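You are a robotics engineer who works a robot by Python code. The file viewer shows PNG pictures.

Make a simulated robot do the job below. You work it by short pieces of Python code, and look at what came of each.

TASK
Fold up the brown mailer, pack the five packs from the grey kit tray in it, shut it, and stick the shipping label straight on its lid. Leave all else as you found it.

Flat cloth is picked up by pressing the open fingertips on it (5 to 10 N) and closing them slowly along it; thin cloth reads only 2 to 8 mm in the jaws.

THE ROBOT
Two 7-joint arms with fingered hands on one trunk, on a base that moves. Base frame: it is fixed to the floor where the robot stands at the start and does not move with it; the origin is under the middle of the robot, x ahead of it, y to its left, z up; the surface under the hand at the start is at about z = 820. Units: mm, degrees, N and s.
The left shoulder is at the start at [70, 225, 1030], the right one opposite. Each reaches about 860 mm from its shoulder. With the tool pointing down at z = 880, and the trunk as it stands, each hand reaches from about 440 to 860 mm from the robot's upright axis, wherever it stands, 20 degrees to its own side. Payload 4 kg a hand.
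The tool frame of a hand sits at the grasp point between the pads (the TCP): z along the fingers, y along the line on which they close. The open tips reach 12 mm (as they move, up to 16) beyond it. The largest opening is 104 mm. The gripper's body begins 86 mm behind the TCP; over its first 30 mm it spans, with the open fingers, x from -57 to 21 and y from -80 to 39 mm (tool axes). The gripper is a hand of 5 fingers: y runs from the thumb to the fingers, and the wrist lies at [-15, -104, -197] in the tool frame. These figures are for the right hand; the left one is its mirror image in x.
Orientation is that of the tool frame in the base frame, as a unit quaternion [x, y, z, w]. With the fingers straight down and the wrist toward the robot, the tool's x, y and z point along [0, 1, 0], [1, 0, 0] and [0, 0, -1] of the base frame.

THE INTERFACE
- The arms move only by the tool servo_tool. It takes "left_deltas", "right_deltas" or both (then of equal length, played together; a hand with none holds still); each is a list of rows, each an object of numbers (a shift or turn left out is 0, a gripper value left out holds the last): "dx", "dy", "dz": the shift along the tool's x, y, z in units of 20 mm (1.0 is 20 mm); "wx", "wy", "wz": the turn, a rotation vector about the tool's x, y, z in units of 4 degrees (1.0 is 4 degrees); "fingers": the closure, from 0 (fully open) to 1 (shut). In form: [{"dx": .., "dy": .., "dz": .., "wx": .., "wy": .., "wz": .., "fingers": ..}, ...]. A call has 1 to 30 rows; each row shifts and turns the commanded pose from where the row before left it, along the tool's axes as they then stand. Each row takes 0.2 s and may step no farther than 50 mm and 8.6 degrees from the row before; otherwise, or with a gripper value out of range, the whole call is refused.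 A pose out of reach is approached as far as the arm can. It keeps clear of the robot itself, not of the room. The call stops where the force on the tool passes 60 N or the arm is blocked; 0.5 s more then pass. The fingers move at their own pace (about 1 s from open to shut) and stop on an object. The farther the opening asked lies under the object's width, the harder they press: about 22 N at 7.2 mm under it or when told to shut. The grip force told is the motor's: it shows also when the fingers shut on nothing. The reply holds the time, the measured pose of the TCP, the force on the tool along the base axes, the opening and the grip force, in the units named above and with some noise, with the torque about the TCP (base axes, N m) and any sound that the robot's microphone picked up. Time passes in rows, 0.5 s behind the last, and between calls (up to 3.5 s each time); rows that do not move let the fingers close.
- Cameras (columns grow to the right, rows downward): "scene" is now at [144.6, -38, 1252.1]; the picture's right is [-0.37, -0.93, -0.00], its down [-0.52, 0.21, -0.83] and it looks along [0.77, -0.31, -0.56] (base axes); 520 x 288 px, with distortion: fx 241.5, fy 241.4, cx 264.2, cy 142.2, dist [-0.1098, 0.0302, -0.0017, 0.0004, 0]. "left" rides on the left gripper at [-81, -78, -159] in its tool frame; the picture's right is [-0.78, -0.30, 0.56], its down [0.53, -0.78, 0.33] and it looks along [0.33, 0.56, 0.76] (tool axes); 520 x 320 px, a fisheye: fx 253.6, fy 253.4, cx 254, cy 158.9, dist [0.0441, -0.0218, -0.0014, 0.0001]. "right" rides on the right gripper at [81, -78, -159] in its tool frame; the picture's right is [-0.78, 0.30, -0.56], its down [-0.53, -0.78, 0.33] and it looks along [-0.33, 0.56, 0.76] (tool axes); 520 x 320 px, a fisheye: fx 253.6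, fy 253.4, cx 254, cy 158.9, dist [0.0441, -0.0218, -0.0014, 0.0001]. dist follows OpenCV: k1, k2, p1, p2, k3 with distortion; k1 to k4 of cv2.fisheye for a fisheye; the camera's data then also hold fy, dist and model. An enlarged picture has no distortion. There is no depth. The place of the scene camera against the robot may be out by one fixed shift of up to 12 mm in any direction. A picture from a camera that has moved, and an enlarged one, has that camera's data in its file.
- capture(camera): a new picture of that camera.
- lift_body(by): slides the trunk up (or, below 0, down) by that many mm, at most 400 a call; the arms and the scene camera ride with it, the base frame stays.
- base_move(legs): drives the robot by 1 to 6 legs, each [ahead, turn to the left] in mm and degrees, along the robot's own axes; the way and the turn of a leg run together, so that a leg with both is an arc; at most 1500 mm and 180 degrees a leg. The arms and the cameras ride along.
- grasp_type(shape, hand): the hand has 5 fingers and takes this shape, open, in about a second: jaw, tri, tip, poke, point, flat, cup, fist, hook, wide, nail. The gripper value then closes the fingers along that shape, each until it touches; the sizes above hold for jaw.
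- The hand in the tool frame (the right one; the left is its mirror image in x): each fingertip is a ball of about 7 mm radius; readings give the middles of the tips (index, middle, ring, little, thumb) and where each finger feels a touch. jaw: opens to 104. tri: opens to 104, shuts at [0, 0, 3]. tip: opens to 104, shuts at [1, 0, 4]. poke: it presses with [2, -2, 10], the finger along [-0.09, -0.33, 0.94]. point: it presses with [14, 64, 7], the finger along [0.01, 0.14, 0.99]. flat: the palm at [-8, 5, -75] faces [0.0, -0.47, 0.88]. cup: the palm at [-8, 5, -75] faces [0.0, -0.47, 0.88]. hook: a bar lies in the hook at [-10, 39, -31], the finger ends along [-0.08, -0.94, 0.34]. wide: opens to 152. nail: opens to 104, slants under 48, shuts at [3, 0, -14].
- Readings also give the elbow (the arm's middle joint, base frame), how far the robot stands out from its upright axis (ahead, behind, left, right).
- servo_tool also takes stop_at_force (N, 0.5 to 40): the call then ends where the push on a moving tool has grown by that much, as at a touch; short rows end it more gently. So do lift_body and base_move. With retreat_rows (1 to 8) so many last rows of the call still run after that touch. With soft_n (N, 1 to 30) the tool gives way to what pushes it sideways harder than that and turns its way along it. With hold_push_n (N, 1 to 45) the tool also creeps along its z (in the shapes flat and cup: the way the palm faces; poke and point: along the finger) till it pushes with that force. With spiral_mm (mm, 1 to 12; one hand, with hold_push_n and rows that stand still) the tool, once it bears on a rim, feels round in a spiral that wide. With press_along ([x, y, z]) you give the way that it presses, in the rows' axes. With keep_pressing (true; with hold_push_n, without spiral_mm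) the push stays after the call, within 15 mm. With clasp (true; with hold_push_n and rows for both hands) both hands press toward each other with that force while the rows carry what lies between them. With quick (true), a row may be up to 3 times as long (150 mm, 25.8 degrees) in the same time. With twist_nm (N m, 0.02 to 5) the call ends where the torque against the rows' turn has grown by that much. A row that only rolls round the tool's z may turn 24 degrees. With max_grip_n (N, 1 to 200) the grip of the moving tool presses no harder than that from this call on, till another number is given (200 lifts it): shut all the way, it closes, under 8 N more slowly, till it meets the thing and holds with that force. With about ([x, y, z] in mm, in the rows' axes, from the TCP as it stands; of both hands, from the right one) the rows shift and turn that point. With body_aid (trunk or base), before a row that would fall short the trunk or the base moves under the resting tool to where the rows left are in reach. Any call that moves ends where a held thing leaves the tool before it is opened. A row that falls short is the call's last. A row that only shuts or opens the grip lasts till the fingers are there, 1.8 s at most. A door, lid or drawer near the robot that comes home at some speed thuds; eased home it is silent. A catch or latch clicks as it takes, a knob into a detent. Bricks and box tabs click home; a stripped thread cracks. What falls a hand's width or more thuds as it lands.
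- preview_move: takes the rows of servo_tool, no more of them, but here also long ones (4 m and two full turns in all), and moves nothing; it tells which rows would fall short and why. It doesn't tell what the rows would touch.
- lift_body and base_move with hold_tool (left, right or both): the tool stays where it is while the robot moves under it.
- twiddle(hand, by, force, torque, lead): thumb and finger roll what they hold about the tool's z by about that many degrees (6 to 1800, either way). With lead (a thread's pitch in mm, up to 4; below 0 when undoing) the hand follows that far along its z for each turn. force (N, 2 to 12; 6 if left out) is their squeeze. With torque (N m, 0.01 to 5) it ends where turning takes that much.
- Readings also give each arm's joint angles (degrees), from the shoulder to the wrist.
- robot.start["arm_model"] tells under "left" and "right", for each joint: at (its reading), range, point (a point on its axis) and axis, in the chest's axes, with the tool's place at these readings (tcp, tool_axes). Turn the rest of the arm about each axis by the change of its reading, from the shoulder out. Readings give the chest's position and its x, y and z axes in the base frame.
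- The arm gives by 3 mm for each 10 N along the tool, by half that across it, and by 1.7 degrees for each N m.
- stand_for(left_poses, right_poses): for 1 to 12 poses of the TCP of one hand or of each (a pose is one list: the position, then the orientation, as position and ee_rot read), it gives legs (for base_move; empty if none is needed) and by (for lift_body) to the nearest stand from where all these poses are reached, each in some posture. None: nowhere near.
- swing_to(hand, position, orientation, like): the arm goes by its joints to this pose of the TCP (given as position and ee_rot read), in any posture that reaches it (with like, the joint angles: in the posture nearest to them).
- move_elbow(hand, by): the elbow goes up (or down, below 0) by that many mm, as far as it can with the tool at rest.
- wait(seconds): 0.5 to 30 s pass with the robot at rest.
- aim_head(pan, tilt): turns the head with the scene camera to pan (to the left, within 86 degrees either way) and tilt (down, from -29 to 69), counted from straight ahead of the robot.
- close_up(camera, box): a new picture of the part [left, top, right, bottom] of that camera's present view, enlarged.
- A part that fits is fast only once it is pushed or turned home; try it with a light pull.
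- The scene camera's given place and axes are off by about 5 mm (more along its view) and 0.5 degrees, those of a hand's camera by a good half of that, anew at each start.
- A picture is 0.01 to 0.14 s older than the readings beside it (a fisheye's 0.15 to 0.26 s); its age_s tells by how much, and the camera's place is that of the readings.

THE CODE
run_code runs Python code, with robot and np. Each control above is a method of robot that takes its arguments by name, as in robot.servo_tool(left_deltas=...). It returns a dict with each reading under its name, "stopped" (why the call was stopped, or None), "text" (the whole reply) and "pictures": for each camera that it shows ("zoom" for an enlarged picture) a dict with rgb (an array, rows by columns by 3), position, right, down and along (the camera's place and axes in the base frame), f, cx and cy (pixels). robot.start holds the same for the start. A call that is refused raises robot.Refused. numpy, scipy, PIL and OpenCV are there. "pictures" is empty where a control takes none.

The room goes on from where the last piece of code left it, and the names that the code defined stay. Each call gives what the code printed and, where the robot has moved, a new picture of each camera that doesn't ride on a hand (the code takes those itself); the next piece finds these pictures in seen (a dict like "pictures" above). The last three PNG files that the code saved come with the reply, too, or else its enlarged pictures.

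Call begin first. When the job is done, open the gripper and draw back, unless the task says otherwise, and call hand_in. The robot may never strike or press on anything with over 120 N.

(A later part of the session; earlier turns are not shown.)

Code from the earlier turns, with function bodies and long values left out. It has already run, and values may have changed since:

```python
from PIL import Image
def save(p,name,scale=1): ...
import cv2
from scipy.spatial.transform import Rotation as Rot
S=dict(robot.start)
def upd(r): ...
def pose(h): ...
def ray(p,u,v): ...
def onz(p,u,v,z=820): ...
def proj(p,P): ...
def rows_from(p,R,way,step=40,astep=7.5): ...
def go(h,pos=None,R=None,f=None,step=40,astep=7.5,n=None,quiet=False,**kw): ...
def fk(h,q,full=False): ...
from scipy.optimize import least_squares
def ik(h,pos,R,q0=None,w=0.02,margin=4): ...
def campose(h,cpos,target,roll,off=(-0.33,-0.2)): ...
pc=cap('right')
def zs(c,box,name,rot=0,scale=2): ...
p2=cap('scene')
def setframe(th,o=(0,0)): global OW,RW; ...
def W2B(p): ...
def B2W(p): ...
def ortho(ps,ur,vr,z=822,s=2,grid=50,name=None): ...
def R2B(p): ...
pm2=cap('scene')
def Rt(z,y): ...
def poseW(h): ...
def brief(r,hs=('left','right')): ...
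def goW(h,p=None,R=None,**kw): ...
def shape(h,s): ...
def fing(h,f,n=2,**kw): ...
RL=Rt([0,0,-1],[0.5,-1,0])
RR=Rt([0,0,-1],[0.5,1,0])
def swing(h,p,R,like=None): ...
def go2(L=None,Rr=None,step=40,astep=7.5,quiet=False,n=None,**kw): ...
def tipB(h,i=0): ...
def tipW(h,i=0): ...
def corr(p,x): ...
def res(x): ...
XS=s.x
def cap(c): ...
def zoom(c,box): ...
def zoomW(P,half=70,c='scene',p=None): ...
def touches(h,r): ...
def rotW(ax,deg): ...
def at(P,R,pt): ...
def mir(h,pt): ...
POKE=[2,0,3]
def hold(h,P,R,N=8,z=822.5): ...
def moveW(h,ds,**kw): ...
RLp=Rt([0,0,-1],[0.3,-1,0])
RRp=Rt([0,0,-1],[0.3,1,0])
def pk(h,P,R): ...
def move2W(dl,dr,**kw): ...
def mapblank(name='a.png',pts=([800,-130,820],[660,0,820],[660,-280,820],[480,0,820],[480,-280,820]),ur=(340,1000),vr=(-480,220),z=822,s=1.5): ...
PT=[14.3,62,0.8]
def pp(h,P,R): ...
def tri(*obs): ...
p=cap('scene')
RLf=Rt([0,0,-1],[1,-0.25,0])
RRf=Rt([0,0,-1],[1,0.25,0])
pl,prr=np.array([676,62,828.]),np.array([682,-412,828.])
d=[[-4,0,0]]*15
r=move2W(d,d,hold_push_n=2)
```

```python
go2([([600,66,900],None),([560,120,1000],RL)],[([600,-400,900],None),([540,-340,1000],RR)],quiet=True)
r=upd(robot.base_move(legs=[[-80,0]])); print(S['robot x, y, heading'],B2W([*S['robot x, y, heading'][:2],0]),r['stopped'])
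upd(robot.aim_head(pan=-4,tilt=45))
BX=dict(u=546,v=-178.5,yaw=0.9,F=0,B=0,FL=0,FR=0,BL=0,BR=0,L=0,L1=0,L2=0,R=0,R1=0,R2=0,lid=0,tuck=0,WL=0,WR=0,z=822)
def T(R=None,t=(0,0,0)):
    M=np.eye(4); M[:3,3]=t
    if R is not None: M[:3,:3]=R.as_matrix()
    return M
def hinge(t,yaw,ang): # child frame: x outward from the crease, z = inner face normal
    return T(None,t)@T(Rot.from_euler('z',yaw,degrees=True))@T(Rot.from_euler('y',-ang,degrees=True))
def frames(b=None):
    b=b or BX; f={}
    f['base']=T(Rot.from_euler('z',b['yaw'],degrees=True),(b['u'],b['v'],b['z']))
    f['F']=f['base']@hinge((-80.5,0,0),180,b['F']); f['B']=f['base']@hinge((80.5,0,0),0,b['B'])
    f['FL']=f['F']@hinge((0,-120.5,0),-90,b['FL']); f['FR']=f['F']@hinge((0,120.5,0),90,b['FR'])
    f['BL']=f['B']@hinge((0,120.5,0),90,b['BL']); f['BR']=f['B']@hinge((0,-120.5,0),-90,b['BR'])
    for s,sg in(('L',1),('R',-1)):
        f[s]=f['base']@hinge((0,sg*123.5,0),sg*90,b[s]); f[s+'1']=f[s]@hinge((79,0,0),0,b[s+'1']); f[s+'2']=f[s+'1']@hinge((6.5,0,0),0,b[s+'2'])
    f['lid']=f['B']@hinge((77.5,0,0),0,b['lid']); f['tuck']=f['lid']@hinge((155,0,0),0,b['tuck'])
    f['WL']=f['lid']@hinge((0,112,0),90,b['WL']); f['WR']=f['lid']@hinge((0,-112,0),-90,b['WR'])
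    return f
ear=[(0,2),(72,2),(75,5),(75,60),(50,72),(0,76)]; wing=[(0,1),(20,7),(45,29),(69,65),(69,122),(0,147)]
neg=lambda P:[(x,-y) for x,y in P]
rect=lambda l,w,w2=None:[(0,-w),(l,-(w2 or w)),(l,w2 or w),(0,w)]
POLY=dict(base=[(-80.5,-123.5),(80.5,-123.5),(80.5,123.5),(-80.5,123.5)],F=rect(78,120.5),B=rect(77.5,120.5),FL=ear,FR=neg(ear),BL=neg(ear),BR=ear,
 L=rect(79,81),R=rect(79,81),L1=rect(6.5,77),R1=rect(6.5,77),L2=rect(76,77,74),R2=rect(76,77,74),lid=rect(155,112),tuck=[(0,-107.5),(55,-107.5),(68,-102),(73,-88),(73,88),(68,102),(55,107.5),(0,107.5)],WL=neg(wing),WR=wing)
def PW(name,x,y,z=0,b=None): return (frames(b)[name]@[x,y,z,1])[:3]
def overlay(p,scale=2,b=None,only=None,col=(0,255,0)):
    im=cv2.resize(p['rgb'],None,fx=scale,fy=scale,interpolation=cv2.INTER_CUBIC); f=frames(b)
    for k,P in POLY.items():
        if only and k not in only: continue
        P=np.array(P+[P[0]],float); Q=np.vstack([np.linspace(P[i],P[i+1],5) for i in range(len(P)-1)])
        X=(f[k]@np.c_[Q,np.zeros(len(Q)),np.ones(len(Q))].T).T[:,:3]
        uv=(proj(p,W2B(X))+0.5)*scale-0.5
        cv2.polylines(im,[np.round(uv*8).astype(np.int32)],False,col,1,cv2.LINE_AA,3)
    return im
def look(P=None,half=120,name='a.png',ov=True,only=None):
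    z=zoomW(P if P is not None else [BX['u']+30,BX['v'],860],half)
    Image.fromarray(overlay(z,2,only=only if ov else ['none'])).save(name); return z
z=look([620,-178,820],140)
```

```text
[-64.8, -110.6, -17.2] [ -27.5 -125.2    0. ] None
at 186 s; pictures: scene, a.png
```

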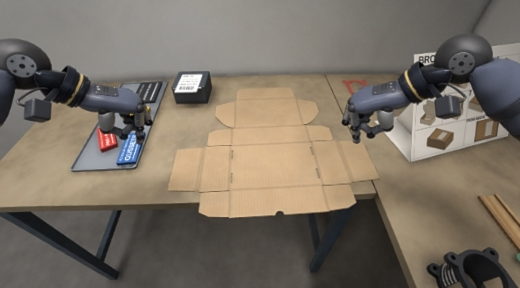

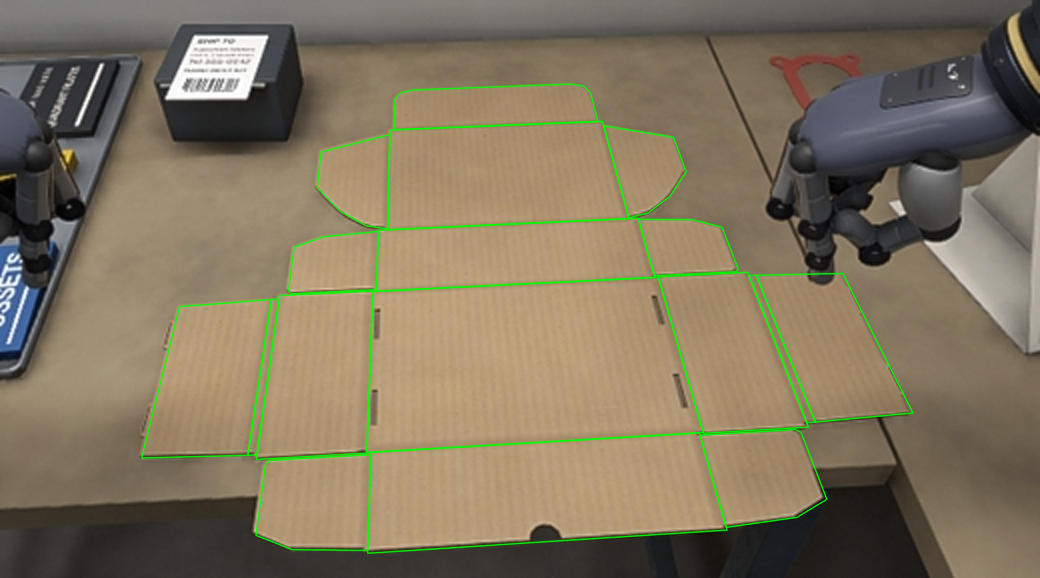

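```python
FLAT=[-10.2,102.9,-14.6]
def pf(h,P,R): return at(P,R,mir(h,FLAT))
RRs=Rt([0,0,-1],[0,1,0]); RLs=Rt([0,0,-1],[0,-1,0])
goW('right',[555,-230,950],RRs,quiet=True)
hold('right',[555,-195],RRs,N=14)
shape('left','flat')
RLw=Rt([0,0,-1],[1,-0.2,0])
q,e,a=ik('left',W2B(pf('left',[370,-140,790],RLw)),RW*RLw); pts=fk('left',q,True)[2]; print(q,e,a,B2W(pts[3]),B2W(pts[5]))
def preview(h,way):
    p0,R0=pose(h); rows=rows_from(p0,R0,[(W2B(w[0]),RW*w[1],None) for w in way],step=120,astep=20)
    r=robot.preview_move(**{h+'_deltas':rows}); print(r['text'])
preview('left',[(pf('left',[400,-100,960],RLw),RLw),(pf('left',[365,-140,880],RLw),RLw),(pf('left',[365,-140,790],RLw),RLw),(pf('left',[411,-140,795],RLw),RLw)])
```

```text
t=191.0 stop=
  right W=[ 558.1 -196.3  832.8] F=[-1.3  1.4 14.3] T=[0.13, 0.08, 0.04] open=0.0 g=0.0
  | right_touch: [[4.5, 3.0, 10.5], -, -, -, -]
[  19.4   18.9  -77.   132.   -10.9 -102.5   63.8] 0.013842912473757829 0.010693040825114278 [147.2 192.1 854.9] [167.7 -94.6 972.6]
left hand would fall short: row 3, 4, 5 (row 3: joint 4 at its end (1 is at the shoulder); short by 84.0 mm and 16.0 degrees; another posture of the arm reaches the last pose; with body_aid the robot looks for a place from which the rows are in reach)
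left fingertips at the last pose, as now bent (base frame): [[331.0, -276.0, 803.0], [345.0, -259.0, 793.0], [351.0, -236.0, 799.0], [341.0, -205.0, 810.0], [279.0, -285.0, 826.0]]
at 192 s; pictures: scene
```

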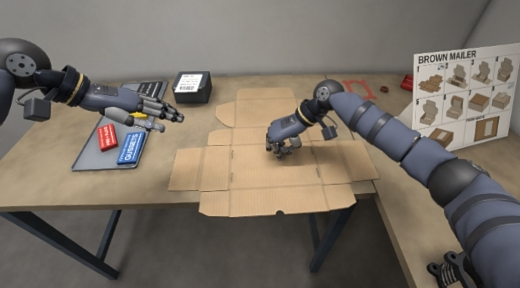

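```python
r=upd(robot.lift_body(by=70,hold_tool='both')); brief(r); print(S['chest position'])
way=[(pf('left',[480,-60,920],RLw),RLw),(pf('left',[368,-140,860],RLw),RLw),(pf('left',[368,-140,790],RLw),RLw),(pf('left',[411,-140,795],RLw),RLw)]
preview('left',way)
```

```text
t=193.7 stop=
  left W=[ 479.9  119.9 1000.2] F=[-0.5 -0.1 -0.6] T=[-0.02, -0.03, -0.02] open=0.0 g=0.0
  right W=[ 559.1 -196.   831.8] F=[-1.1  1.  14.3] T=[0.02, 0.1, 0.0] open=0.0 g=0.0
  | right_touch: [[5.5, 3.2, 10.4], -, -, -, -]
[-66.3, -110.1, 1222.6]
every row is in reach
left fingertips at the last pose, as now bent (base frame): [[331.0, -278.0, 805.0], [351.0, -262.0, 800.0], [353.0, -240.0, 804.0], [345.0, -210.0, 816.0], [283.0, -283.0, 828.0]]
at 194 s; pictures: scene
```

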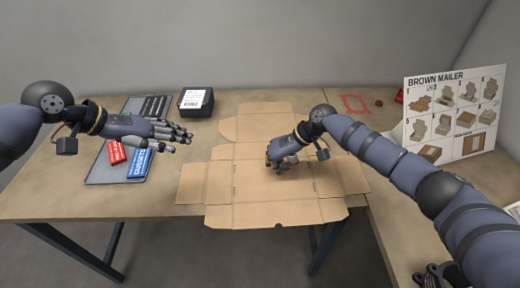

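```python
go2([w+(None,) for w in way],None,step=30); print(S['left_fingertips'],tipW('left',1))
def arcF(th,r=55,v=-140,off=10):
    t=np.radians(th); return np.array([466-r*np.cos(t)-off*np.sin(t),v,822.5+r*np.sin(t)-off*np.cos(t)])
for th in (0,15,30,45,55):
    r=go2([(pf('left',arcF(th),RLw),RLw)],None,step=6,quiet=True); r=upd(robot.wait(seconds=0.5)); print(th); brief(r)
upd(robot.aim_head(pan=-4,tilt=50))
z1=look(name='a.png',ov=False)
r=go2([(pf('left',arcF(30),RLw),RLw),(pf('left',arcF(10),RLw),RLw),(pf('left',arcF(-15),RLw),RLw)],None,step=8)
z2=look(name='b.png',ov=False)
```

```text
t=198.0 stop=
  left W=[ 303.6 -129.6  781. ] F=[-4.1  0.8 -1.6] T=[-0.08, -0.06, 0.06] open=0.0 g=0.1
  | left_touch: [-, [10.9, 83.1, -51.8], [33.0, 78.5, -52.1], -, -]
  | right_touch: [[4.4, 4.1, 11.1], -, -, -, -]
[[-12.2, 96.5, -24.4], [10.8, 105.5, -18.8], [31.8, 95.5, -22.5], [54.3, 75.0, -36.2], [-40.3, 56.9, -47.0]] [ 409.2 -140.2  799.7]
0
t=199.8 stop=
  left W=[ 310.1 -129.8  796.8] F=[-1.3 -0.7 -2.3] T=[0.02, 0.19, -0.04] open=0.0 g=0.0
  right W=[ 558.6 -194.7  833.3] F=[ 1.1  4.3 13.9] T=[0.06, 0.03, -0.01] open=0.0 g=0.1
  | left_touch: [-, [10.9, 81.6, -52.0], [33.2, 77.8, -52.4], -, -]
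  | right_touch: [[4.9, 1.1, 9.8], -, -, -, -]
15
t=201.4 stop=
  left W=[ 308.8 -128.6  812.1] F=[-2.1 -0.6 -4.4] T=[0.08, 0.29, -0.04] open=0.0 g=0.0
  right W=[ 559.1 -196.5  830.1] F=[-0.1  3.8 12.1] T=[-0.07, 0.08, -0.05] open=0.0 g=0.1
  | left_touch: [-, [10.8, 89.5, -46.9], -, -, -]
  | right_touch: [[6.7, -9.0, 6.9], -, -, -, -]
30
t=203.1 stop=
  left W=[ 308.5 -130.7  827.1] F=[-0.9  0.3 -3.9] T=[0.0, 0.32, 0.01] open=0.0 g=0.0
  right W=[ 559.2 -196.4  829.6] F=[-0.   2.1 13.2] T=[-0.12, 0.07, -0.01] open=0.0 g=0.1
  | left_touch: [-, [11.3, 94.8, -42.3], -, -, -]
  | right_touch: [[6.8, -9.2, 6.1], -, -, -, -]
45
t=204.6 stop=
  left W=[ 318.8 -129.   840.1] F=[-2.  -0.3 -3.3] T=[0.05, 0.36, -0.03] open=0.0 g=0.0
  right W=[ 559.1 -196.3  829.7] F=[ 1.3  2.9 13.7] T=[-0.14, 0.1, -0.02] open=0.0 g=0.0
  | left_touch: [-, [14.0, 110.0, -26.2], [34.4, 93.0, -39.6], -, -]
  | right_touch: [[6.9, -9.9, 5.8], -, -, -, -]
55
t=206.1 stop=
  left W=[ 323.1 -130.8  848.6] F=[-2.8  0.1 -3.4] T=[0.02, 0.32, 0.02] open=0.0 g=0.0
  right W=[ 559.2 -197.9  829.7] F=[ 0.6  2.1 13.7] T=[-0.12, 0.1, -0.02] open=0.0 g=0.0
  | left_touch: [-, [14.6, 109.9, -22.7], [36.0, 102.3, -31.1], -, -]
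  | right_touch: [[7.0, -9.1, 5.7], -, -, -, -]
t=210.6 stop=
  left W=[ 313.5 -132.   786. ] F=[0.4 0.4 0.2] T=[-0.05, 0.04, 0.0] open=0.0 g=0.0
  | right_touch: [[6.5, -8.9, 6.4], -, -, -, -]
at 211 s; pictures: scene, a.png, b.png
```

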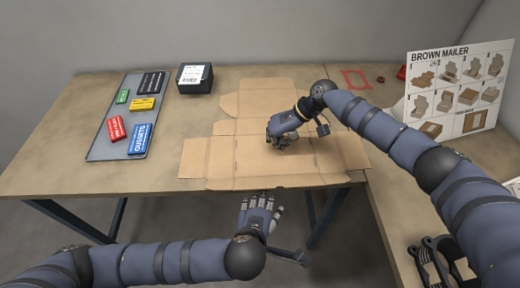

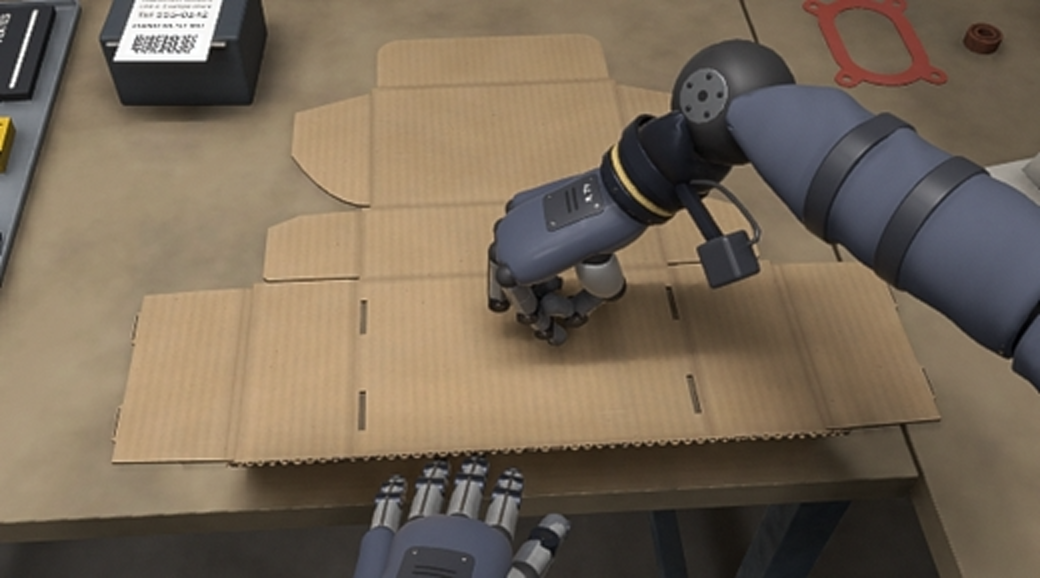

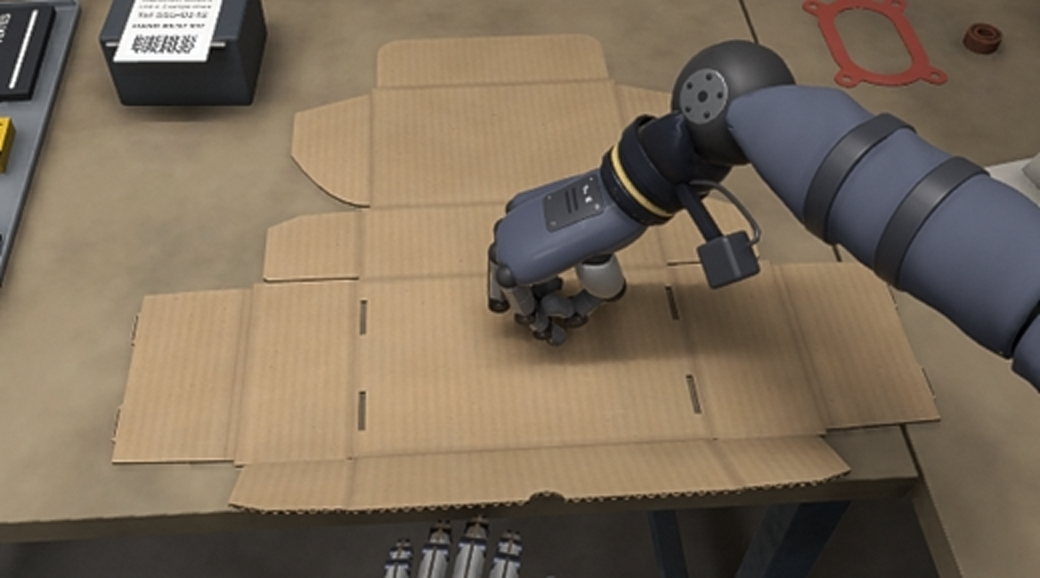

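```python
def fit(p,obs,keys,scale=2,apply=True):
    def f(x):
        b=dict(BX); b.update(zip(keys,x)); e=[]
        for o in obs:
            pp_=o[5] if len(o)>5 else p
            e+=list((proj(pp_,W2B(PW(o[0],o[1],o[2],b=b)))[0]+0.5)*scale-0.5-np.array(o[3:5]))
        return e
    s=least_squares(f,[BX[k] for k in keys]); d={k:round(float(v),1) for k,v in zip(keys,s.x)}; print(d,'res',np.round(s.fun,1))
    if apply: BX.update(d)
    return d
fit(z2,[('L2',76,74,112,462),('L2',76,-74,145,296),('R2',76,-74,941,420),('lid',155,112,373,88),('lid',155,-112,612,80)],['u','v','yaw'])
fit(z1,[('F',78,-120.5,350,458),('F',78,120.5,735,438)],['F'])
fit(z2,[('F',78,-120.5,351,508),('F',78,120.5,735,484)],['F'])
def arcF(th,r=55,v=-140,off=10):
    b=dict(BX,F=th); return PW('F',r,-(v-BX['v']),-off,b)
go2([(pf('left',arcF(t),RLw),RLw) for t in (0,15,30,45,60)],None,step=10,quiet=True)
for th in (75,90,105,120):
    r=go2([(pf('left',arcF(th),RLw),RLw)],None,step=6,quiet=True); r=upd(robot.wait(seconds=0.5)); print(th); brief(r)
z1=look(name='a.png',ov=False)
r=go2([(pf('left',arcF(t),RLw),RLw) for t in (100,80,60,45)],None,step=8)
z2=look(name='b.png',ov=False)
```

```text
{'u': 547.9, 'v': -181.4, 'yaw': 0.5} res [-0.9  1.1 -1.  -1.   0.8 -0.6 -0.5  0.1  1.9 -1.3]
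{'F': 59.1} res [-5.3  0.4  7.6 -0.9]
{'F': 37.4} res [-3.9 -0.7  9.   1.3]
75
t=214.8 stop=
  left W=[ 340.8 -132.5  859.1] F=[-2.8  0.3 -2. ] T=[0.03, 0.2, -0.02] open=0.0 g=0.0
  right W=[ 560.1 -197.3  829.9] F=[ 1.6  0.5 15. ] T=[-0.12, 0.09, -0.02] open=0.0 g=0.0
  | left_touch: [-, [15.4, 113.6, -16.8], -, -, -]
  | right_touch: [[6.8, -6.9, 6.9], -, -, -, -]
90
t=216.5 stop=
  left W=[ 355.2 -129.6  862.6] F=[-2.6 -0.2 -1.3] T=[0.02, 0.03, -0.04] open=0.0 g=0.1
  right W=[ 560.1 -197.   829.6] F=[ 1.4  0.8 14.1] T=[-0.1, 0.06, 0.01] open=0.0 g=0.0
  | left_touch: [-, [16.0, 116.5, -24.5], -, -, -]
  | right_touch: [[7.6, -7.9, 6.7], -, -, -, -]
105
t=218.1 stop=
  left W=[ 369.5 -131.8  865. ] F=[-3.2  0.7  0.9] T=[-0.02, -0.06, 0.0] open=0.0 g=0.0
  right W=[ 560.  -196.9  829.7] F=[ 0.5  0.8 13.7] T=[-0.09, 0.06, -0.04] open=0.0 g=0.1
  | left_touch: [-, [15.0, 114.8, -20.3], -, -, -]
  | right_touch: [[6.8, -8.0, 6.5], -, -, -, -]
120
t=219.8 stop=
  left W=[ 384.3 -129.3  860.3] F=[-2.3  0.9  2.2] T=[-0.06, -0.3, 0.12] open=0.0 g=0.1
  right W=[ 559.6 -198.4  830.3] F=[ 1.6  0.1 15.1] T=[-0.11, 0.07, 0.01] open=0.0 g=0.1
  | left_touch: [-, [15.3, 115.3, -20.2], -, -, -]
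  | right_touch: [[7.0, -7.3, 6.9], -, -, -, -]
t=222.5 stop=
  left W=[ 315.1 -130.1  838.1] F=[-0.4  0.5 -0.7] T=[0.03, 0.04, 0.02] open=0.0 g=0.1
  | right_touch: [[7.9, -6.7, 7.1], -, -, -, -]
at 222 s; pictures: scene, a.png, b.png
```

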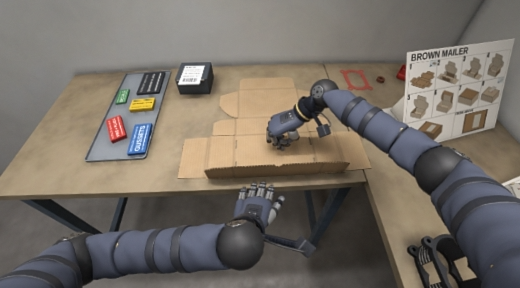

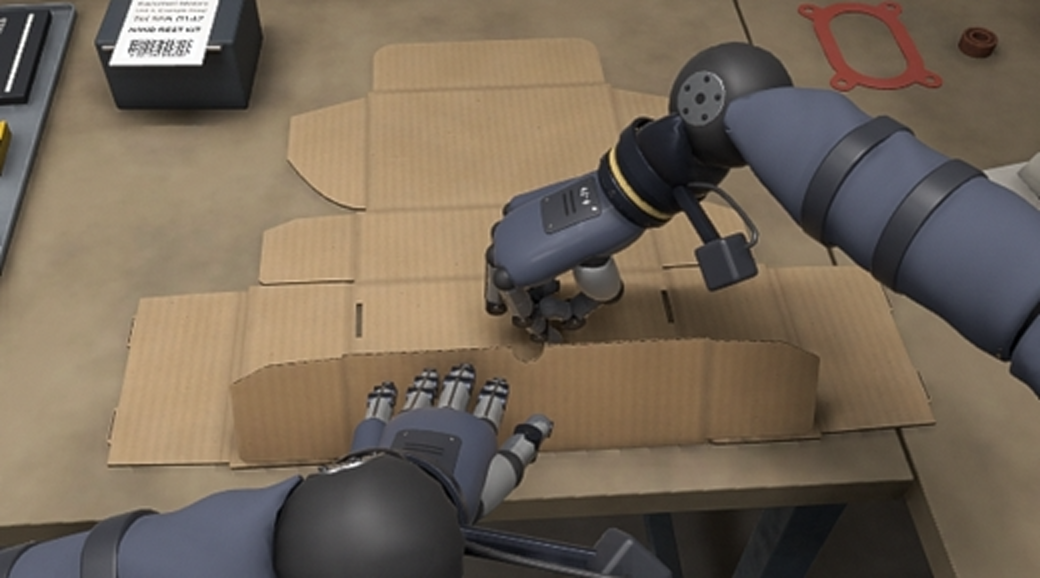

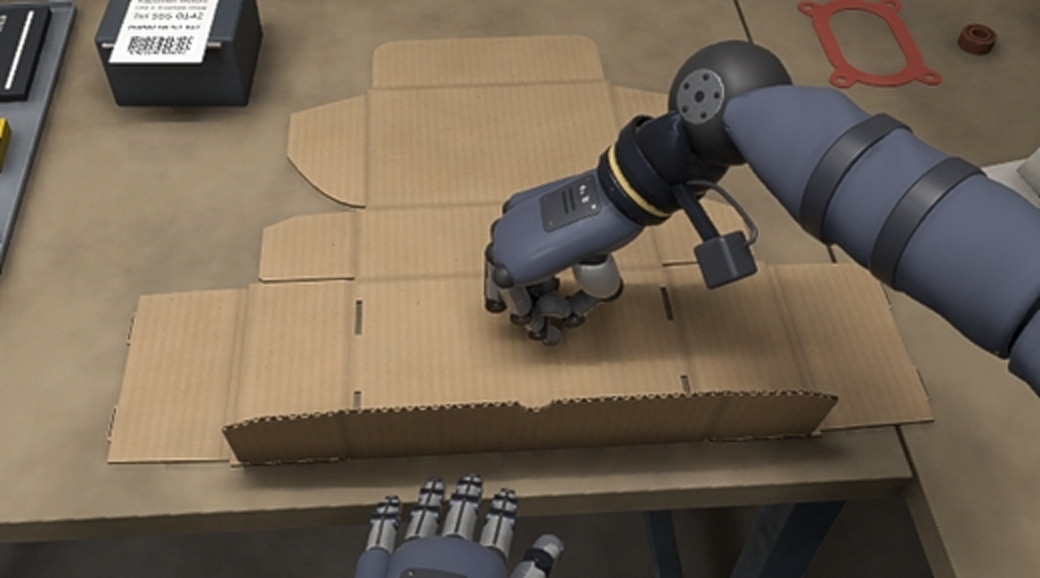

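```python
fit(z2,[('L2',76,74,108,462),('L2',76,-74,141,296),('R2',76,-74,932,421),('lid',155,112,372,88),('lid',155,-112,608,80)],['u','v','yaw'])
fit(z1,[('F',78,-120.5,343,353),('F',78,120.5,706,337)],['F'])
fit(z2,[('F',78,-120.5,338,409),('F',78,120.5,716,391)],['F'])
Image.fromarray(overlay(z2)).save('a.png')
```

```text
{'u': 548.4, 'v': -181.0, 'yaw': 0.2} res [-1.7 -0.3 -1.1 -1.8  3.7 -0.5 -3.2  0.4  1.8 -0.5]
{'F': 122.5} res [-0.8 -0.8  2.4 -1.3]
{'F': 81.7} res [-0.1 -1.  12.6 -1.6]
at 222 s; pictures: a.png
```

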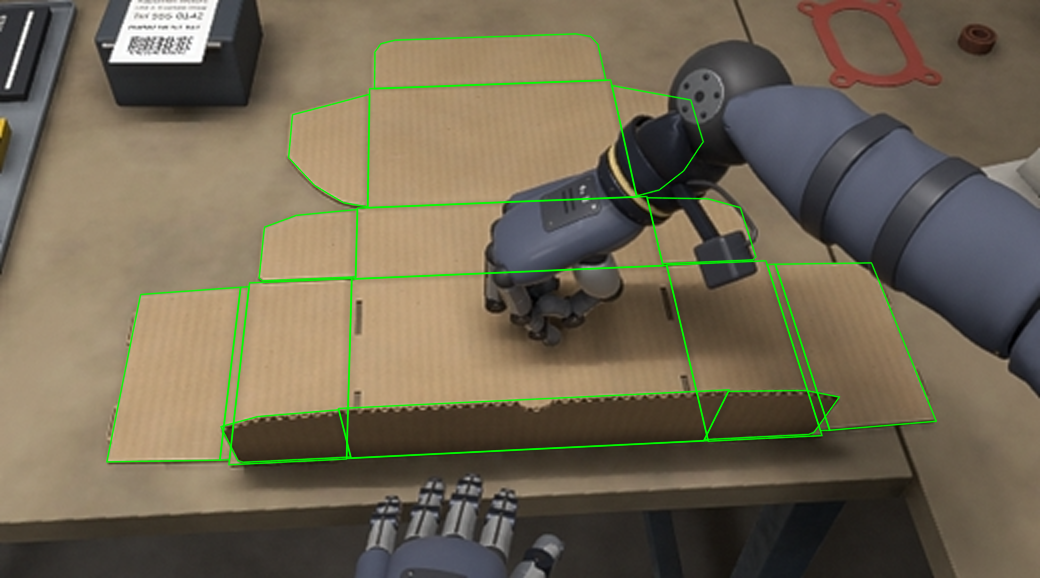

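```python
def yawR(deg,tilt=0):
    """tool down, tool y at heading deg in W; tilt>0 pitches the fingers up/forward (thumb lower)"""
    R=Rt([0,0,-1],[np.cos(np.radians(deg)),np.sin(np.radians(deg)),0]); return R*Rot.from_euler('x',-tilt,degrees=True)
print(yawR(0,20).apply([0,0,1]))
goW('left',pf('left',[410,-40,900],RLw),RLw,quiet=True)
shape('left','point')
def earpt(e,th,r=56,hh=48,off=11):
    sg=1 if e in('FL','BR') else -1
    return PW(e,r,sg*hh,-off,dict(BX,**{e:th}))
def earway(h,e,ths,y0,y1,tmax=135,**kw):
    w=[]
    for t in ths:
        R=yawR(y0+(y1-y0)*np.clip(t,0,tmax)/tmax); w.append((pp(h,earpt(e,t,**kw),R),R))
    return w
w=earway('left','FL',[-20]+list(range(0,136,15)),-50,-105)
go2([(w[0][0]+[0,0,30],w[0][1]),w[0]],None)
for seg in (w[1:4],w[4:8],w[8:]):
    go2(seg,None,step=8,quiet=True); r=upd(robot.wait(seconds=0.5)); brief(r)
z1=look(name='a.png',ov=False)
w=earway('left','FL',[120,100,80,65],-50,-105); go2(w+[(w[-1][0]+[0,30,60],w[-1][1])],None,step=12)
z2=look(name='b.png',ov=False)
```

```text
[ 0.3  0.  -0.9]
t=227.3 stop=
  left W=[405.2  41.5 867. ] F=[-1.   0.6 -0.2] T=[0.04, -0.01, 0.02] open=96.0 g=0.2
  | right_touch: [[7.0, -8.1, 7.6], -, -, -, -]
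t=230.0 stop=
  left W=[460.1  56.7 873.8] F=[-0.6  0.8 -0.9] T=[0.03, 0.03, -0.04] open=96.0 g=0.1
  right W=[ 559.7 -198.5  830.7] F=[ 1.2  1.1 12.8] T=[-0.12, 0.08, -0.03] open=0.0 g=0.0
  | left_touch: [[-9.8, 69.1, -3.1], -, -, -, -]
  | right_touch: [[7.6, -7.5, 6.8], -, -, -, -]
t=233.3 stop=
  left W=[527.   12.3 878.4] F=[-0.8  1.   0.5] T=[0.03, -0.02, -0.04] open=96.0 g=0.0
  right W=[ 559.8 -198.6  830.6] F=[ 0.3  2.  14.2] T=[-0.13, 0.11, -0.02] open=0.0 g=0.1
  | left_touch: [[-10.6, 69.6, -2.7], -, -, -, -]
  | right_touch: [[7.0, -7.3, 7.0], -, -, -, -]
t=236.2 stop=
  left W=[538.8 -35.9 876.6] F=[-0.3  1.2  1.1] T=[-0.02, 0.03, -0.02] open=0.0 g=0.1
  right W=[ 558.9 -197.3  828.8] F=[ 0.7  2.8 13.3] T=[-0.12, 0.07, -0.01] open=0.0 g=0.0
  | left_touch: [[-17.9, 68.4, 5.1], -, -, -, -]
  | right_touch: [[6.7, -10.7, 5.7], -, -, -, -]
t=239.8 stop=
  left W=[505.   64.6 937.8] F=[-0.1 -0.6 -0.4] T=[0.03, -0.01, -0.02] open=95.9 g=0.1
  | right_touch: [[6.6, -8.6, 7.0], -, -, -, -]
at 240 s; pictures: scene, a.png, b.png
```

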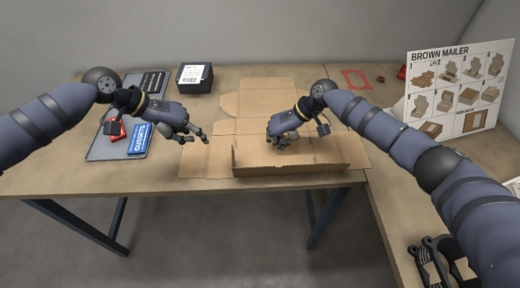

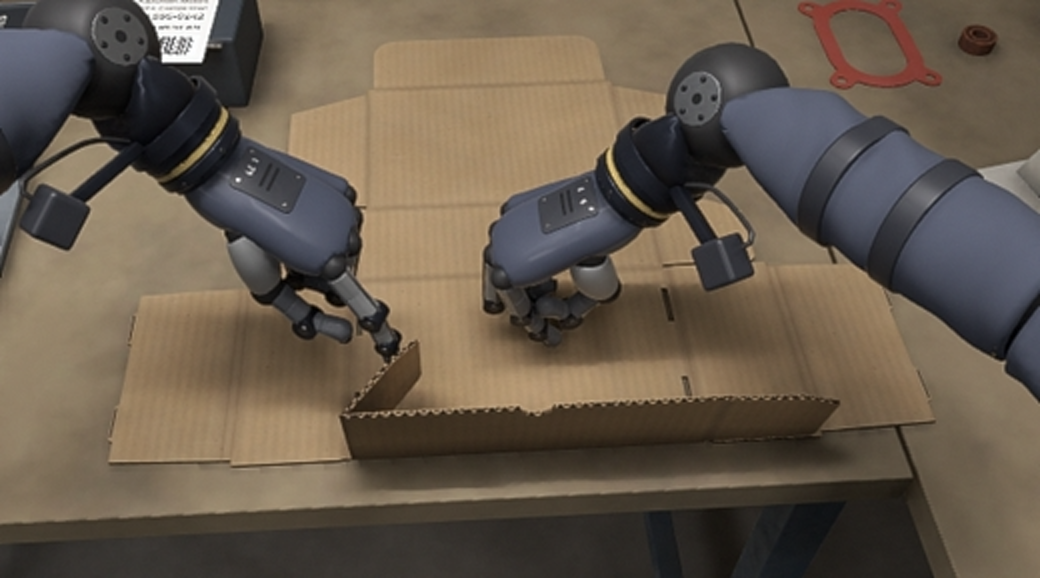

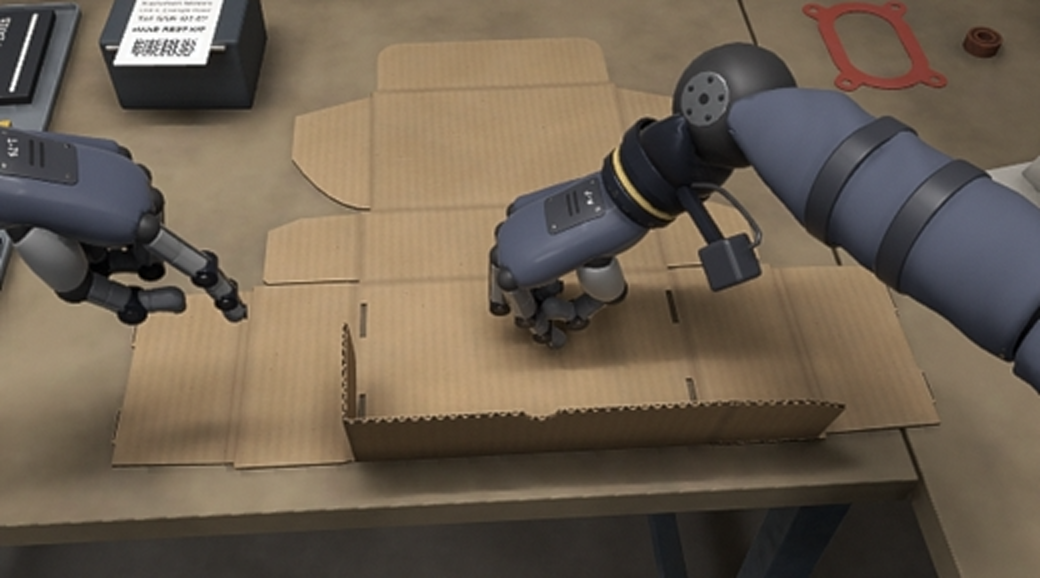

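```python
fit(z2,[('F',78,-120.5,343,420),('FR',75,-60,845,404),('FL',75,60,346,323)],['F','FL'])
fit(z1,[('F',78,-120.5,341,416),('FL',75,60,417,340)],['F','FL'],apply=False)
def hold(h,P,yaw,N=10,z=822.5,up=60,tilt=17):
    """poke finger made upright by a tilt"""
    R=yawR(yaw,tilt); pt=mir(h,POKE)
    go2(*(([(at([P[0],P[1],z+7+up],R,pt),R),(at([P[0],P[1],z+7+4],R,pt),R)],None)[::1 if h=='left' else -1]),quiet=True,step=30)
    r=upd(robot.servo_tool(**{h+'_deltas':[{}]*6},hold_push_n=N,press_along=[float(x) for x in R.inv().apply([0,0,-1])],keep_pressing=True)); brief(r,(h,)); return r
def goH(h,w,**kw): return go2(w,None,**kw) if h=='left' else go2(None,w,**kw)
goH('right',[([560,-205,930],None),([520,-360,960],yawR(60))],quiet=True)
shape('left','poke'); shape('right','point')
goH('left',[([560,-100,950],yawR(-90))],quiet=True)
hold('left',[570,-165],-90,N=10,up=100)
w=earway('right','FR',[-20]+list(range(0,141,14)),45,85,tmax=140)
for ww in (w[0],w[4],w[7],w[-1]):
    q,e,a=ik('right',W2B(ww[0]),RW*ww[1]); pts=fk('right',q,True)[2]; print(q,round(e,1),B2W(pts[3]),B2W(pts[5]))
print(B2W(S['right_elbow']))
```

```text
{'F': 77.5, 'FL': 90.1} res [-1.  -0.8  0.6  1.5 -0.1 -1.4]
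{'F': 78.3, 'FL': 130.0} res [-2.1 -0.1 -0.2  0.3]
t=250.4 stop=
  left W=[ 574.2 -166.1  832.1] F=[-0.2  1.   9.6] T=[-0.08, 0.03, 0.04] open=0.4 g=0.1
  | left_touch: [[-4.6, 3.4, 11.0], -, -, -, -]
[ 33.7  79.2 -61.1 119.1  71.7 -34.8  -5.5] 0.0 [ 102.  -669.4 1165.1] [ 332.4 -489.1 1060.5]
[ 40.1  67.8 -55.2 102.   91.1 -49.2 -35. ] 0.0 [ 148.8 -647.1 1125.7] [ 420.6 -506.1 1073.2]
[ 45.8  56.7 -53.8  91.1  94.2 -61.  -48.4] 0.0 [ 197.3 -614.  1098.1] [ 478.9 -484.2 1078.7]
[ 50.4  46.8 -55.7  84.6  95.4 -70.  -60.1] 0.0 [ 239.3 -575.8 1082.4] [ 515.8 -434.1 1076.5]
[ 214.  -610.2 1122.1]
at 250 s; pictures: scene
```

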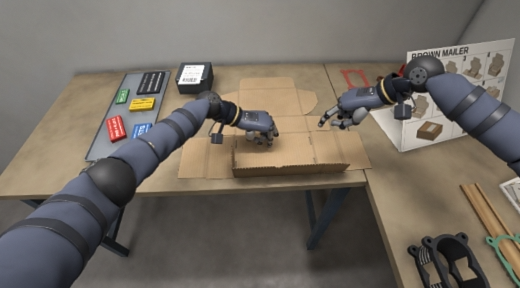

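```python
goH('right',[(w[0][0]+[0,0,70],w[0][1]),w[0]],quiet=True)
for seg in (w[1:6],w[6:]):
    goH('right',seg,step=8,quiet=True); r=upd(robot.wait(seconds=0.5)); brief(r)
z1=look(name='a.png',ov=False)
w=earway('right','FR',[120,100,80,68],45,85,tmax=140); goH('right',w+[(w[-1][0]+[0,-10,70],w[-1][1])],step=12)
z2=look(name='b.png',ov=False)
```

```text
t=256.8 stop=
  left W=[ 574.  -162.7  831. ] F=[-1.3  4.1  8.9] T=[-0.07, 0.03, -0.02] open=0.4 g=0.1
  right W=[ 479.2 -402.5  879.1] F=[-1.3 -1.2  0.7] T=[0.0, 0.0, 0.01] open=0.1 g=0.0
  | left_touch: [[-3.5, 7.2, 10.6], -, -, -, -]
  | right_touch: [[9.7, 71.0, -3.7], -, -, -, -]
t=261.2 stop=
  left W=[ 575.3 -166.1  831.8] F=[0.9 0.4 8.2] T=[-0.06, 0.03, 0.0] open=0.4 g=0.1
  right W=[ 510.1 -329.7  877.6] F=[ 0.7 -0.7  0.7] T=[-0.01, -0.0, -0.03] open=0.1 g=0.1
  | left_touch: [[-3.1, 4.0, 9.6], -, -, -, -]
  | right_touch: [[17.3, 69.4, 4.6], -, -, -, -]
t=264.6 stop=
  right W=[ 491.5 -404.3  950.1] F=[-0.5  0.3  0.5] T=[0.02, 0.02, 0.02] open=0.1 g=0.1
  | left_touch: [[-4.7, 6.3, 10.9], -, -, -, -]
at 265 s; pictures: scene, a.png, b.png
```

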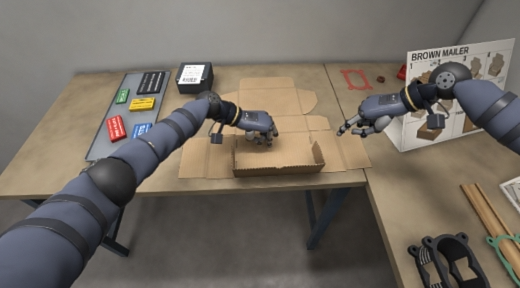

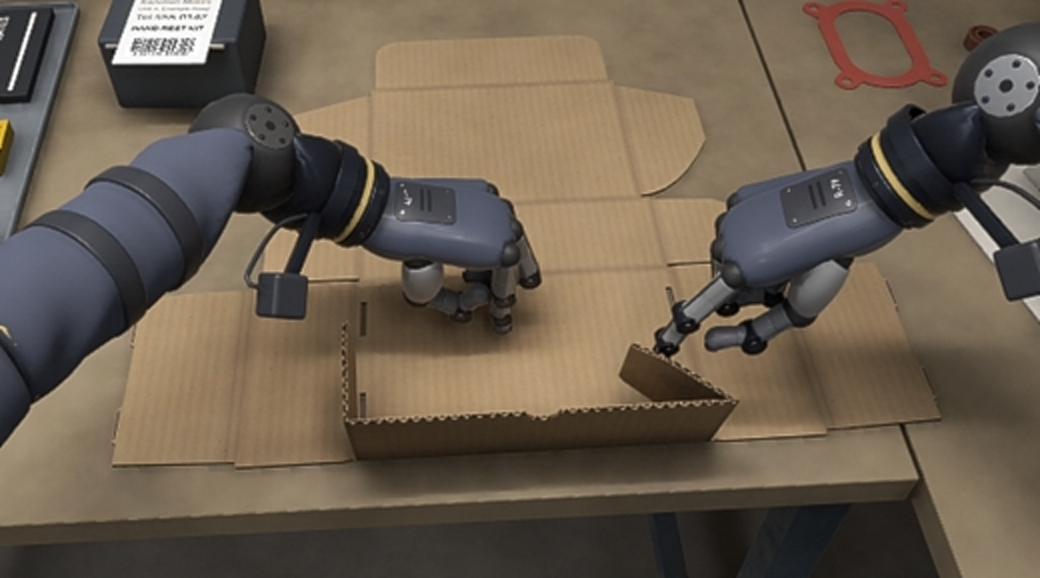

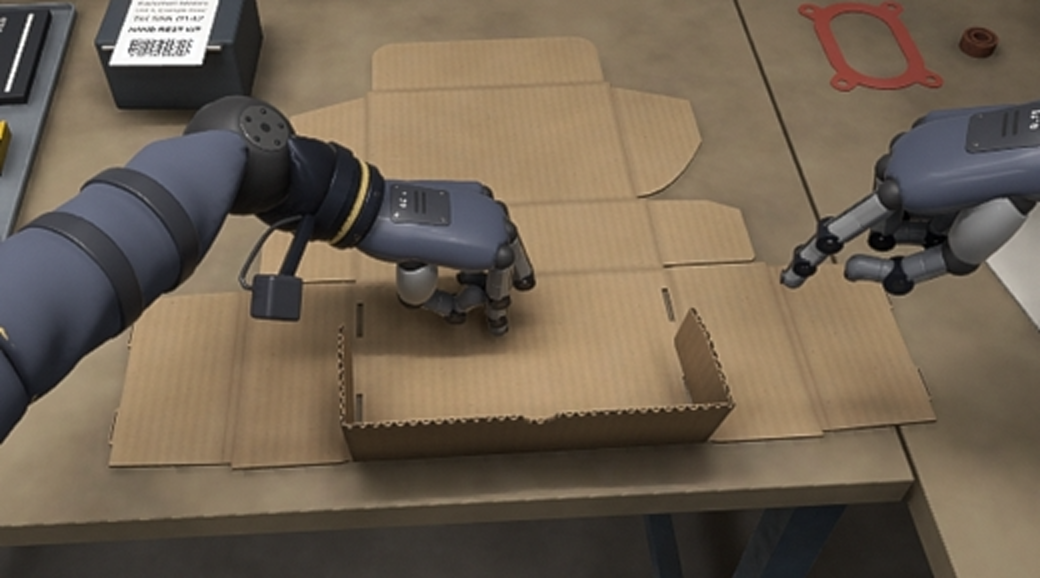

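```python
fit(z2,[('L2',76,74,109,465),('R2',76,-74,934,421),('lid',155,112,370,91),('lid',155,-112,607,82)],['u','v','yaw'])
fit(z2,[('F',78,-120.5,340,426),('F',78,120.5,734,402),('FL',75,60,341,326),('FR',75,-60,694,308)],['F','FL','FR'])
upd(robot.wait(seconds=20))
z=look([480,-180,860],70,ov=True)
```

```text
{'u': 549.9, 'v': -181.2, 'yaw': 0.5} res [-2.1 -0.4  2.5 -0.6 -2.3 -0.4  1.8 -0.9]
{'F': 74.4, 'FL': 89.6, 'FR': 97.2} res [-0.7 -1.  -1.1  2.6 -0.2 -3.  -0.2 -1.2]
at 285 s; pictures: scene, a.png
```

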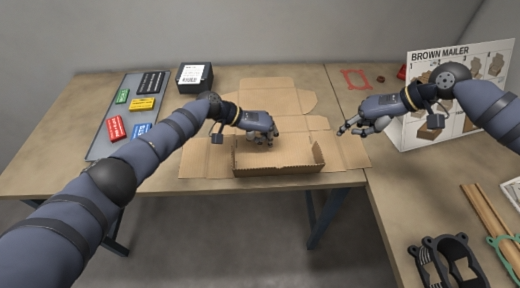

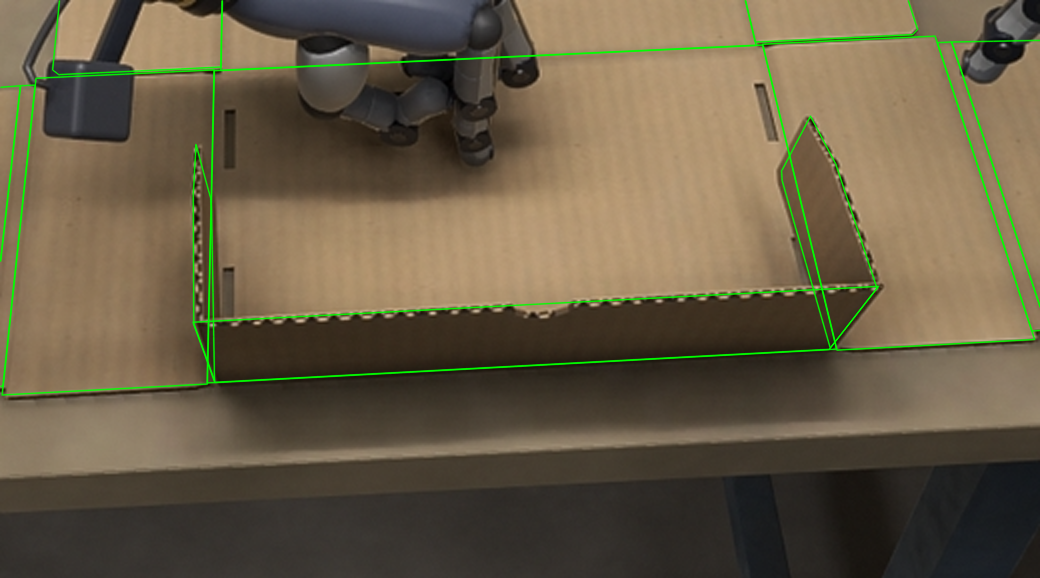

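```python
goH('left',[([570,-165,940],None),([560,100,1000],yawR(-60))],quiet=True)
shape('right','jaw'); fing('right',0.5)
Rg=yawR(0.5,12); G=PW('F',50,-15,-1)
print(G,S['right_opening'],S['right_fingertips'])
goH('right',[([480,-260,990],yawR(25,5)),(G-Rg.apply([0,0,70]),Rg)]); print(S['right_joint angles'],B2W(S['right_elbow']))
goH('right',[(G,Rg)],step=15)
r=fing('right',1.0,n=8,max_grip_n=8); brief(r,('right',))
z=look(ov=True,only=['base','F'])
```

```text
[ 454.9 -167.   869.9] 51.7 [[5.9, 33.1, 4.3], [-11.2, 33.4, 4.1], [-27.4, 34.1, 0.7], [-42.8, 35.6, -12.4], [0.3, -33.9, 2.3]]
t=292.9 stop=
  right W=[ 439.4 -164.1  940. ] F=[ 0.1 -0.3  0.2] T=[-0.03, -0.02, 0.03] open=51.7 g=0.0
[46.7, 26.6, -70.7, 126.8, 6.7, -101.2, 74.3] [ 273.7 -477.  1021.2]
t=294.3 stop=
  right W=[ 455.2 -167.7  868.6] F=[-0.6  0.   0.1] T=[-0.01, -0.03, 0.02] open=51.7 g=0.1
t=298.5 stop=
  right W=[ 455.  -167.8  868.8] F=[-0.8  0.3  0.4] T=[-0.03, -0.02, 0.07] open=0.2 g=8.0
  | right_touch: [[5.9, 0.3, 3.9], [-11.6, 0.2, 5.4], [-27.1, -1.1, -0.1], [-44.3, -2.3, -10.6], [-0.5, -3.7, 2.0]]
at 299 s; pictures: scene, a.png
```

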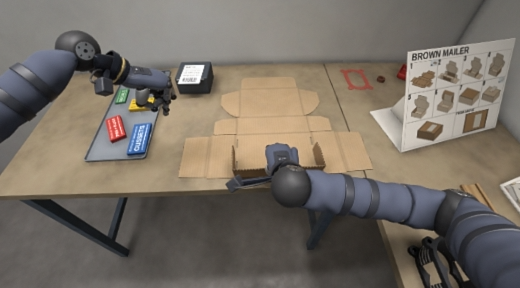

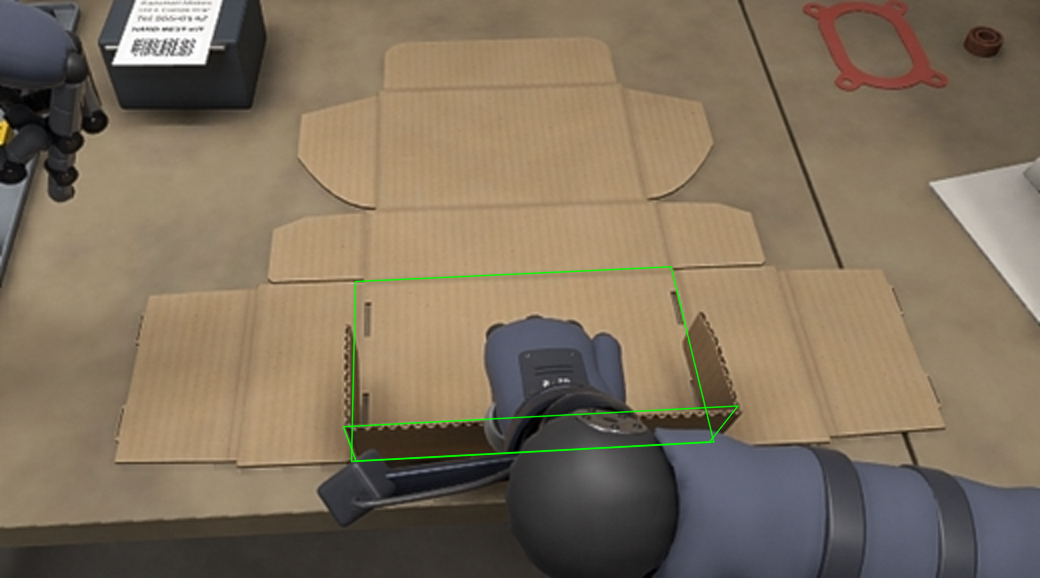

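```python
r=upd(robot.move_elbow(hand='right',by=70)); print(S['right_joint angles'],B2W(S['right_elbow']))
P,R=poseW('right')
goH('right',[(P+[-40,10,0.5],R),(P+[-82,55,0.5],R)],step=8); print(S['right_joint angles'],B2W(S['right_elbow']))
r=fing('right',0.65,n=4); 
P,R=poseW('right'); goH('right',[(P-R.apply([0,0,60]),R)],step=15,quiet=True)
goH('right',[([450,-330,990],yawR(50,5))]); print(S['right_joint angles'],B2W(S['right_elbow']))
BX.update(u=468,v=-126)
z=look(ov=True,half=140)
```

```text
[59.1, 30.0, -94.1, 118.0, 7.9, -87.6, 93.3] [ 302.4 -494.7 1070.5]
t=302.7 stop=
  right W=[ 374.1 -113.9  867.9] F=[-0.   0.1  0.3] T=[0.02, -0.03, -0.04] open=0.2 g=8.1
  | right_touch: [[7.4, 1.9, 3.5], [-9.6, -1.1, 4.5], -, -, [-1.4, -2.0, 2.2]]
[54.3, 18.6, -97.9, 123.2, 2.8, -104.3, 98.3] [ 304.5 -431.5 1035. ]
t=308.2 stop=
  right W=[ 451.6 -329.5  989.4] F=[-1.  -0.1  0.1] T=[0.02, -0.0, 0.01] open=35.0 g=0.0
[80.8, 72.3, -88.9, 121.0, 83.8, -42.4, -0.6] [ 171.1 -654.5 1203.4]
at 308 s; pictures: scene, a.png
```

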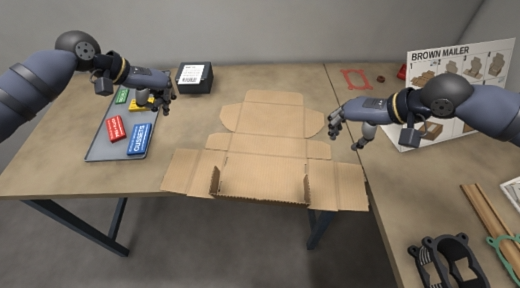

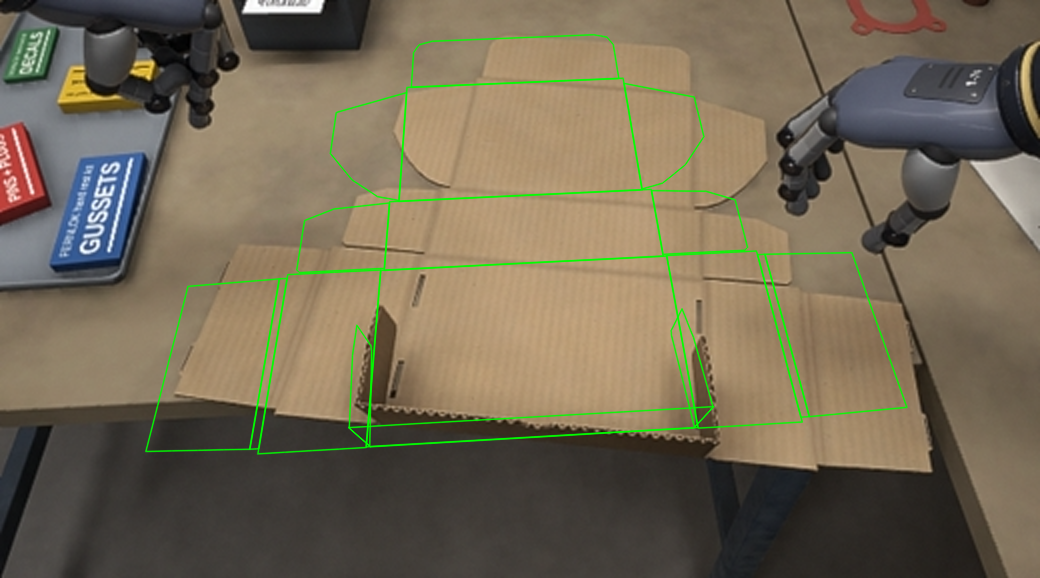

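```python
fit(z,[('L2',76,74,174,395),('L2',76,-74,240,246),('R2',76,-74,931,470),('R2',76,74,903,303),('WR',69,122,767,121),('lid',155,112,478,77)],['u','v','yaw'])
fit(z,[('F',78,-120.5,358,403),('F',78,120.5,719,441),('FL',75,60,380,305),('FR',75,-60,703,336)],['F','FL','FR'])
print(PW('L2',40,-75),PW('R2',40,75),PW('tuck',30,-107.5),PW('WR',69,95),PW('R2',76,0))
```

```text
{'u': 463.7, 'v': -145.5, 'yaw': -9.3} res [-0.   0.  -0.6 -2.2  2.3  1.8 -0.4 -1.  -2.5 -0.4  0.4  0.4]
{'F': 73.8, 'FL': 88.6, 'FR': 98.8} res [-1.8  0.7  1.3 -0.5  0.  -0.6 -0.  -0.5]
[578.   88.1 822. ] [ 497.5 -403.3  822. ] [ 784.8 -307.   822. ] [ 684.1 -365.   822. ] [ 417.6 -426.8  822. ]
at 308 s; pictures: none, as the robot has not moved
```

```python
r=upd(robot.base_move(legs=[[85,0]])); print(B2W([*S['robot x, y, heading'][:2],0]),S['robot x, y, heading'],r['stopped'])
shape('right','poke')
def touchdown(h,P,R,z0=836,f=2):
    goH(h,[(pk(h,[P[0],P[1],z0+50],R),R),(pk(h,[P[0],P[1],z0],R),R)],quiet=True,step=30)
    r=moveW(h,[[0,0,-1.5]]*10,stop_at_force=f); print('tip',tipW(h),touches(h,r),r['stopped'] is not None); return r
Rr_=yawR(35)
touchdown('right',[680,-382],Rr_,z0=833)
r=moveW('right',[[0,4,0]]*2+[[1.8,3.6,0]]*14+[[0,0,0]]*2); brief(r,('right',))
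r=moveW('right',[[0,-5,5],[0,0,25],[-10,0,30]])
z=look(ov=True,half=140)
```

```text
[  56.3 -118.2    0. ] [17.0, -129.8, -17.1] None
tip [ 675.9 -381.1  828.3] None True
t=319.6 stop=
  right W=[ 707.  -326.4  830.7] F=[-0.1  0.3  0.2] T=[0.01, -0.01, -0.03] open=0.1 g=0.1
at 321 s; pictures: scene, a.png
```

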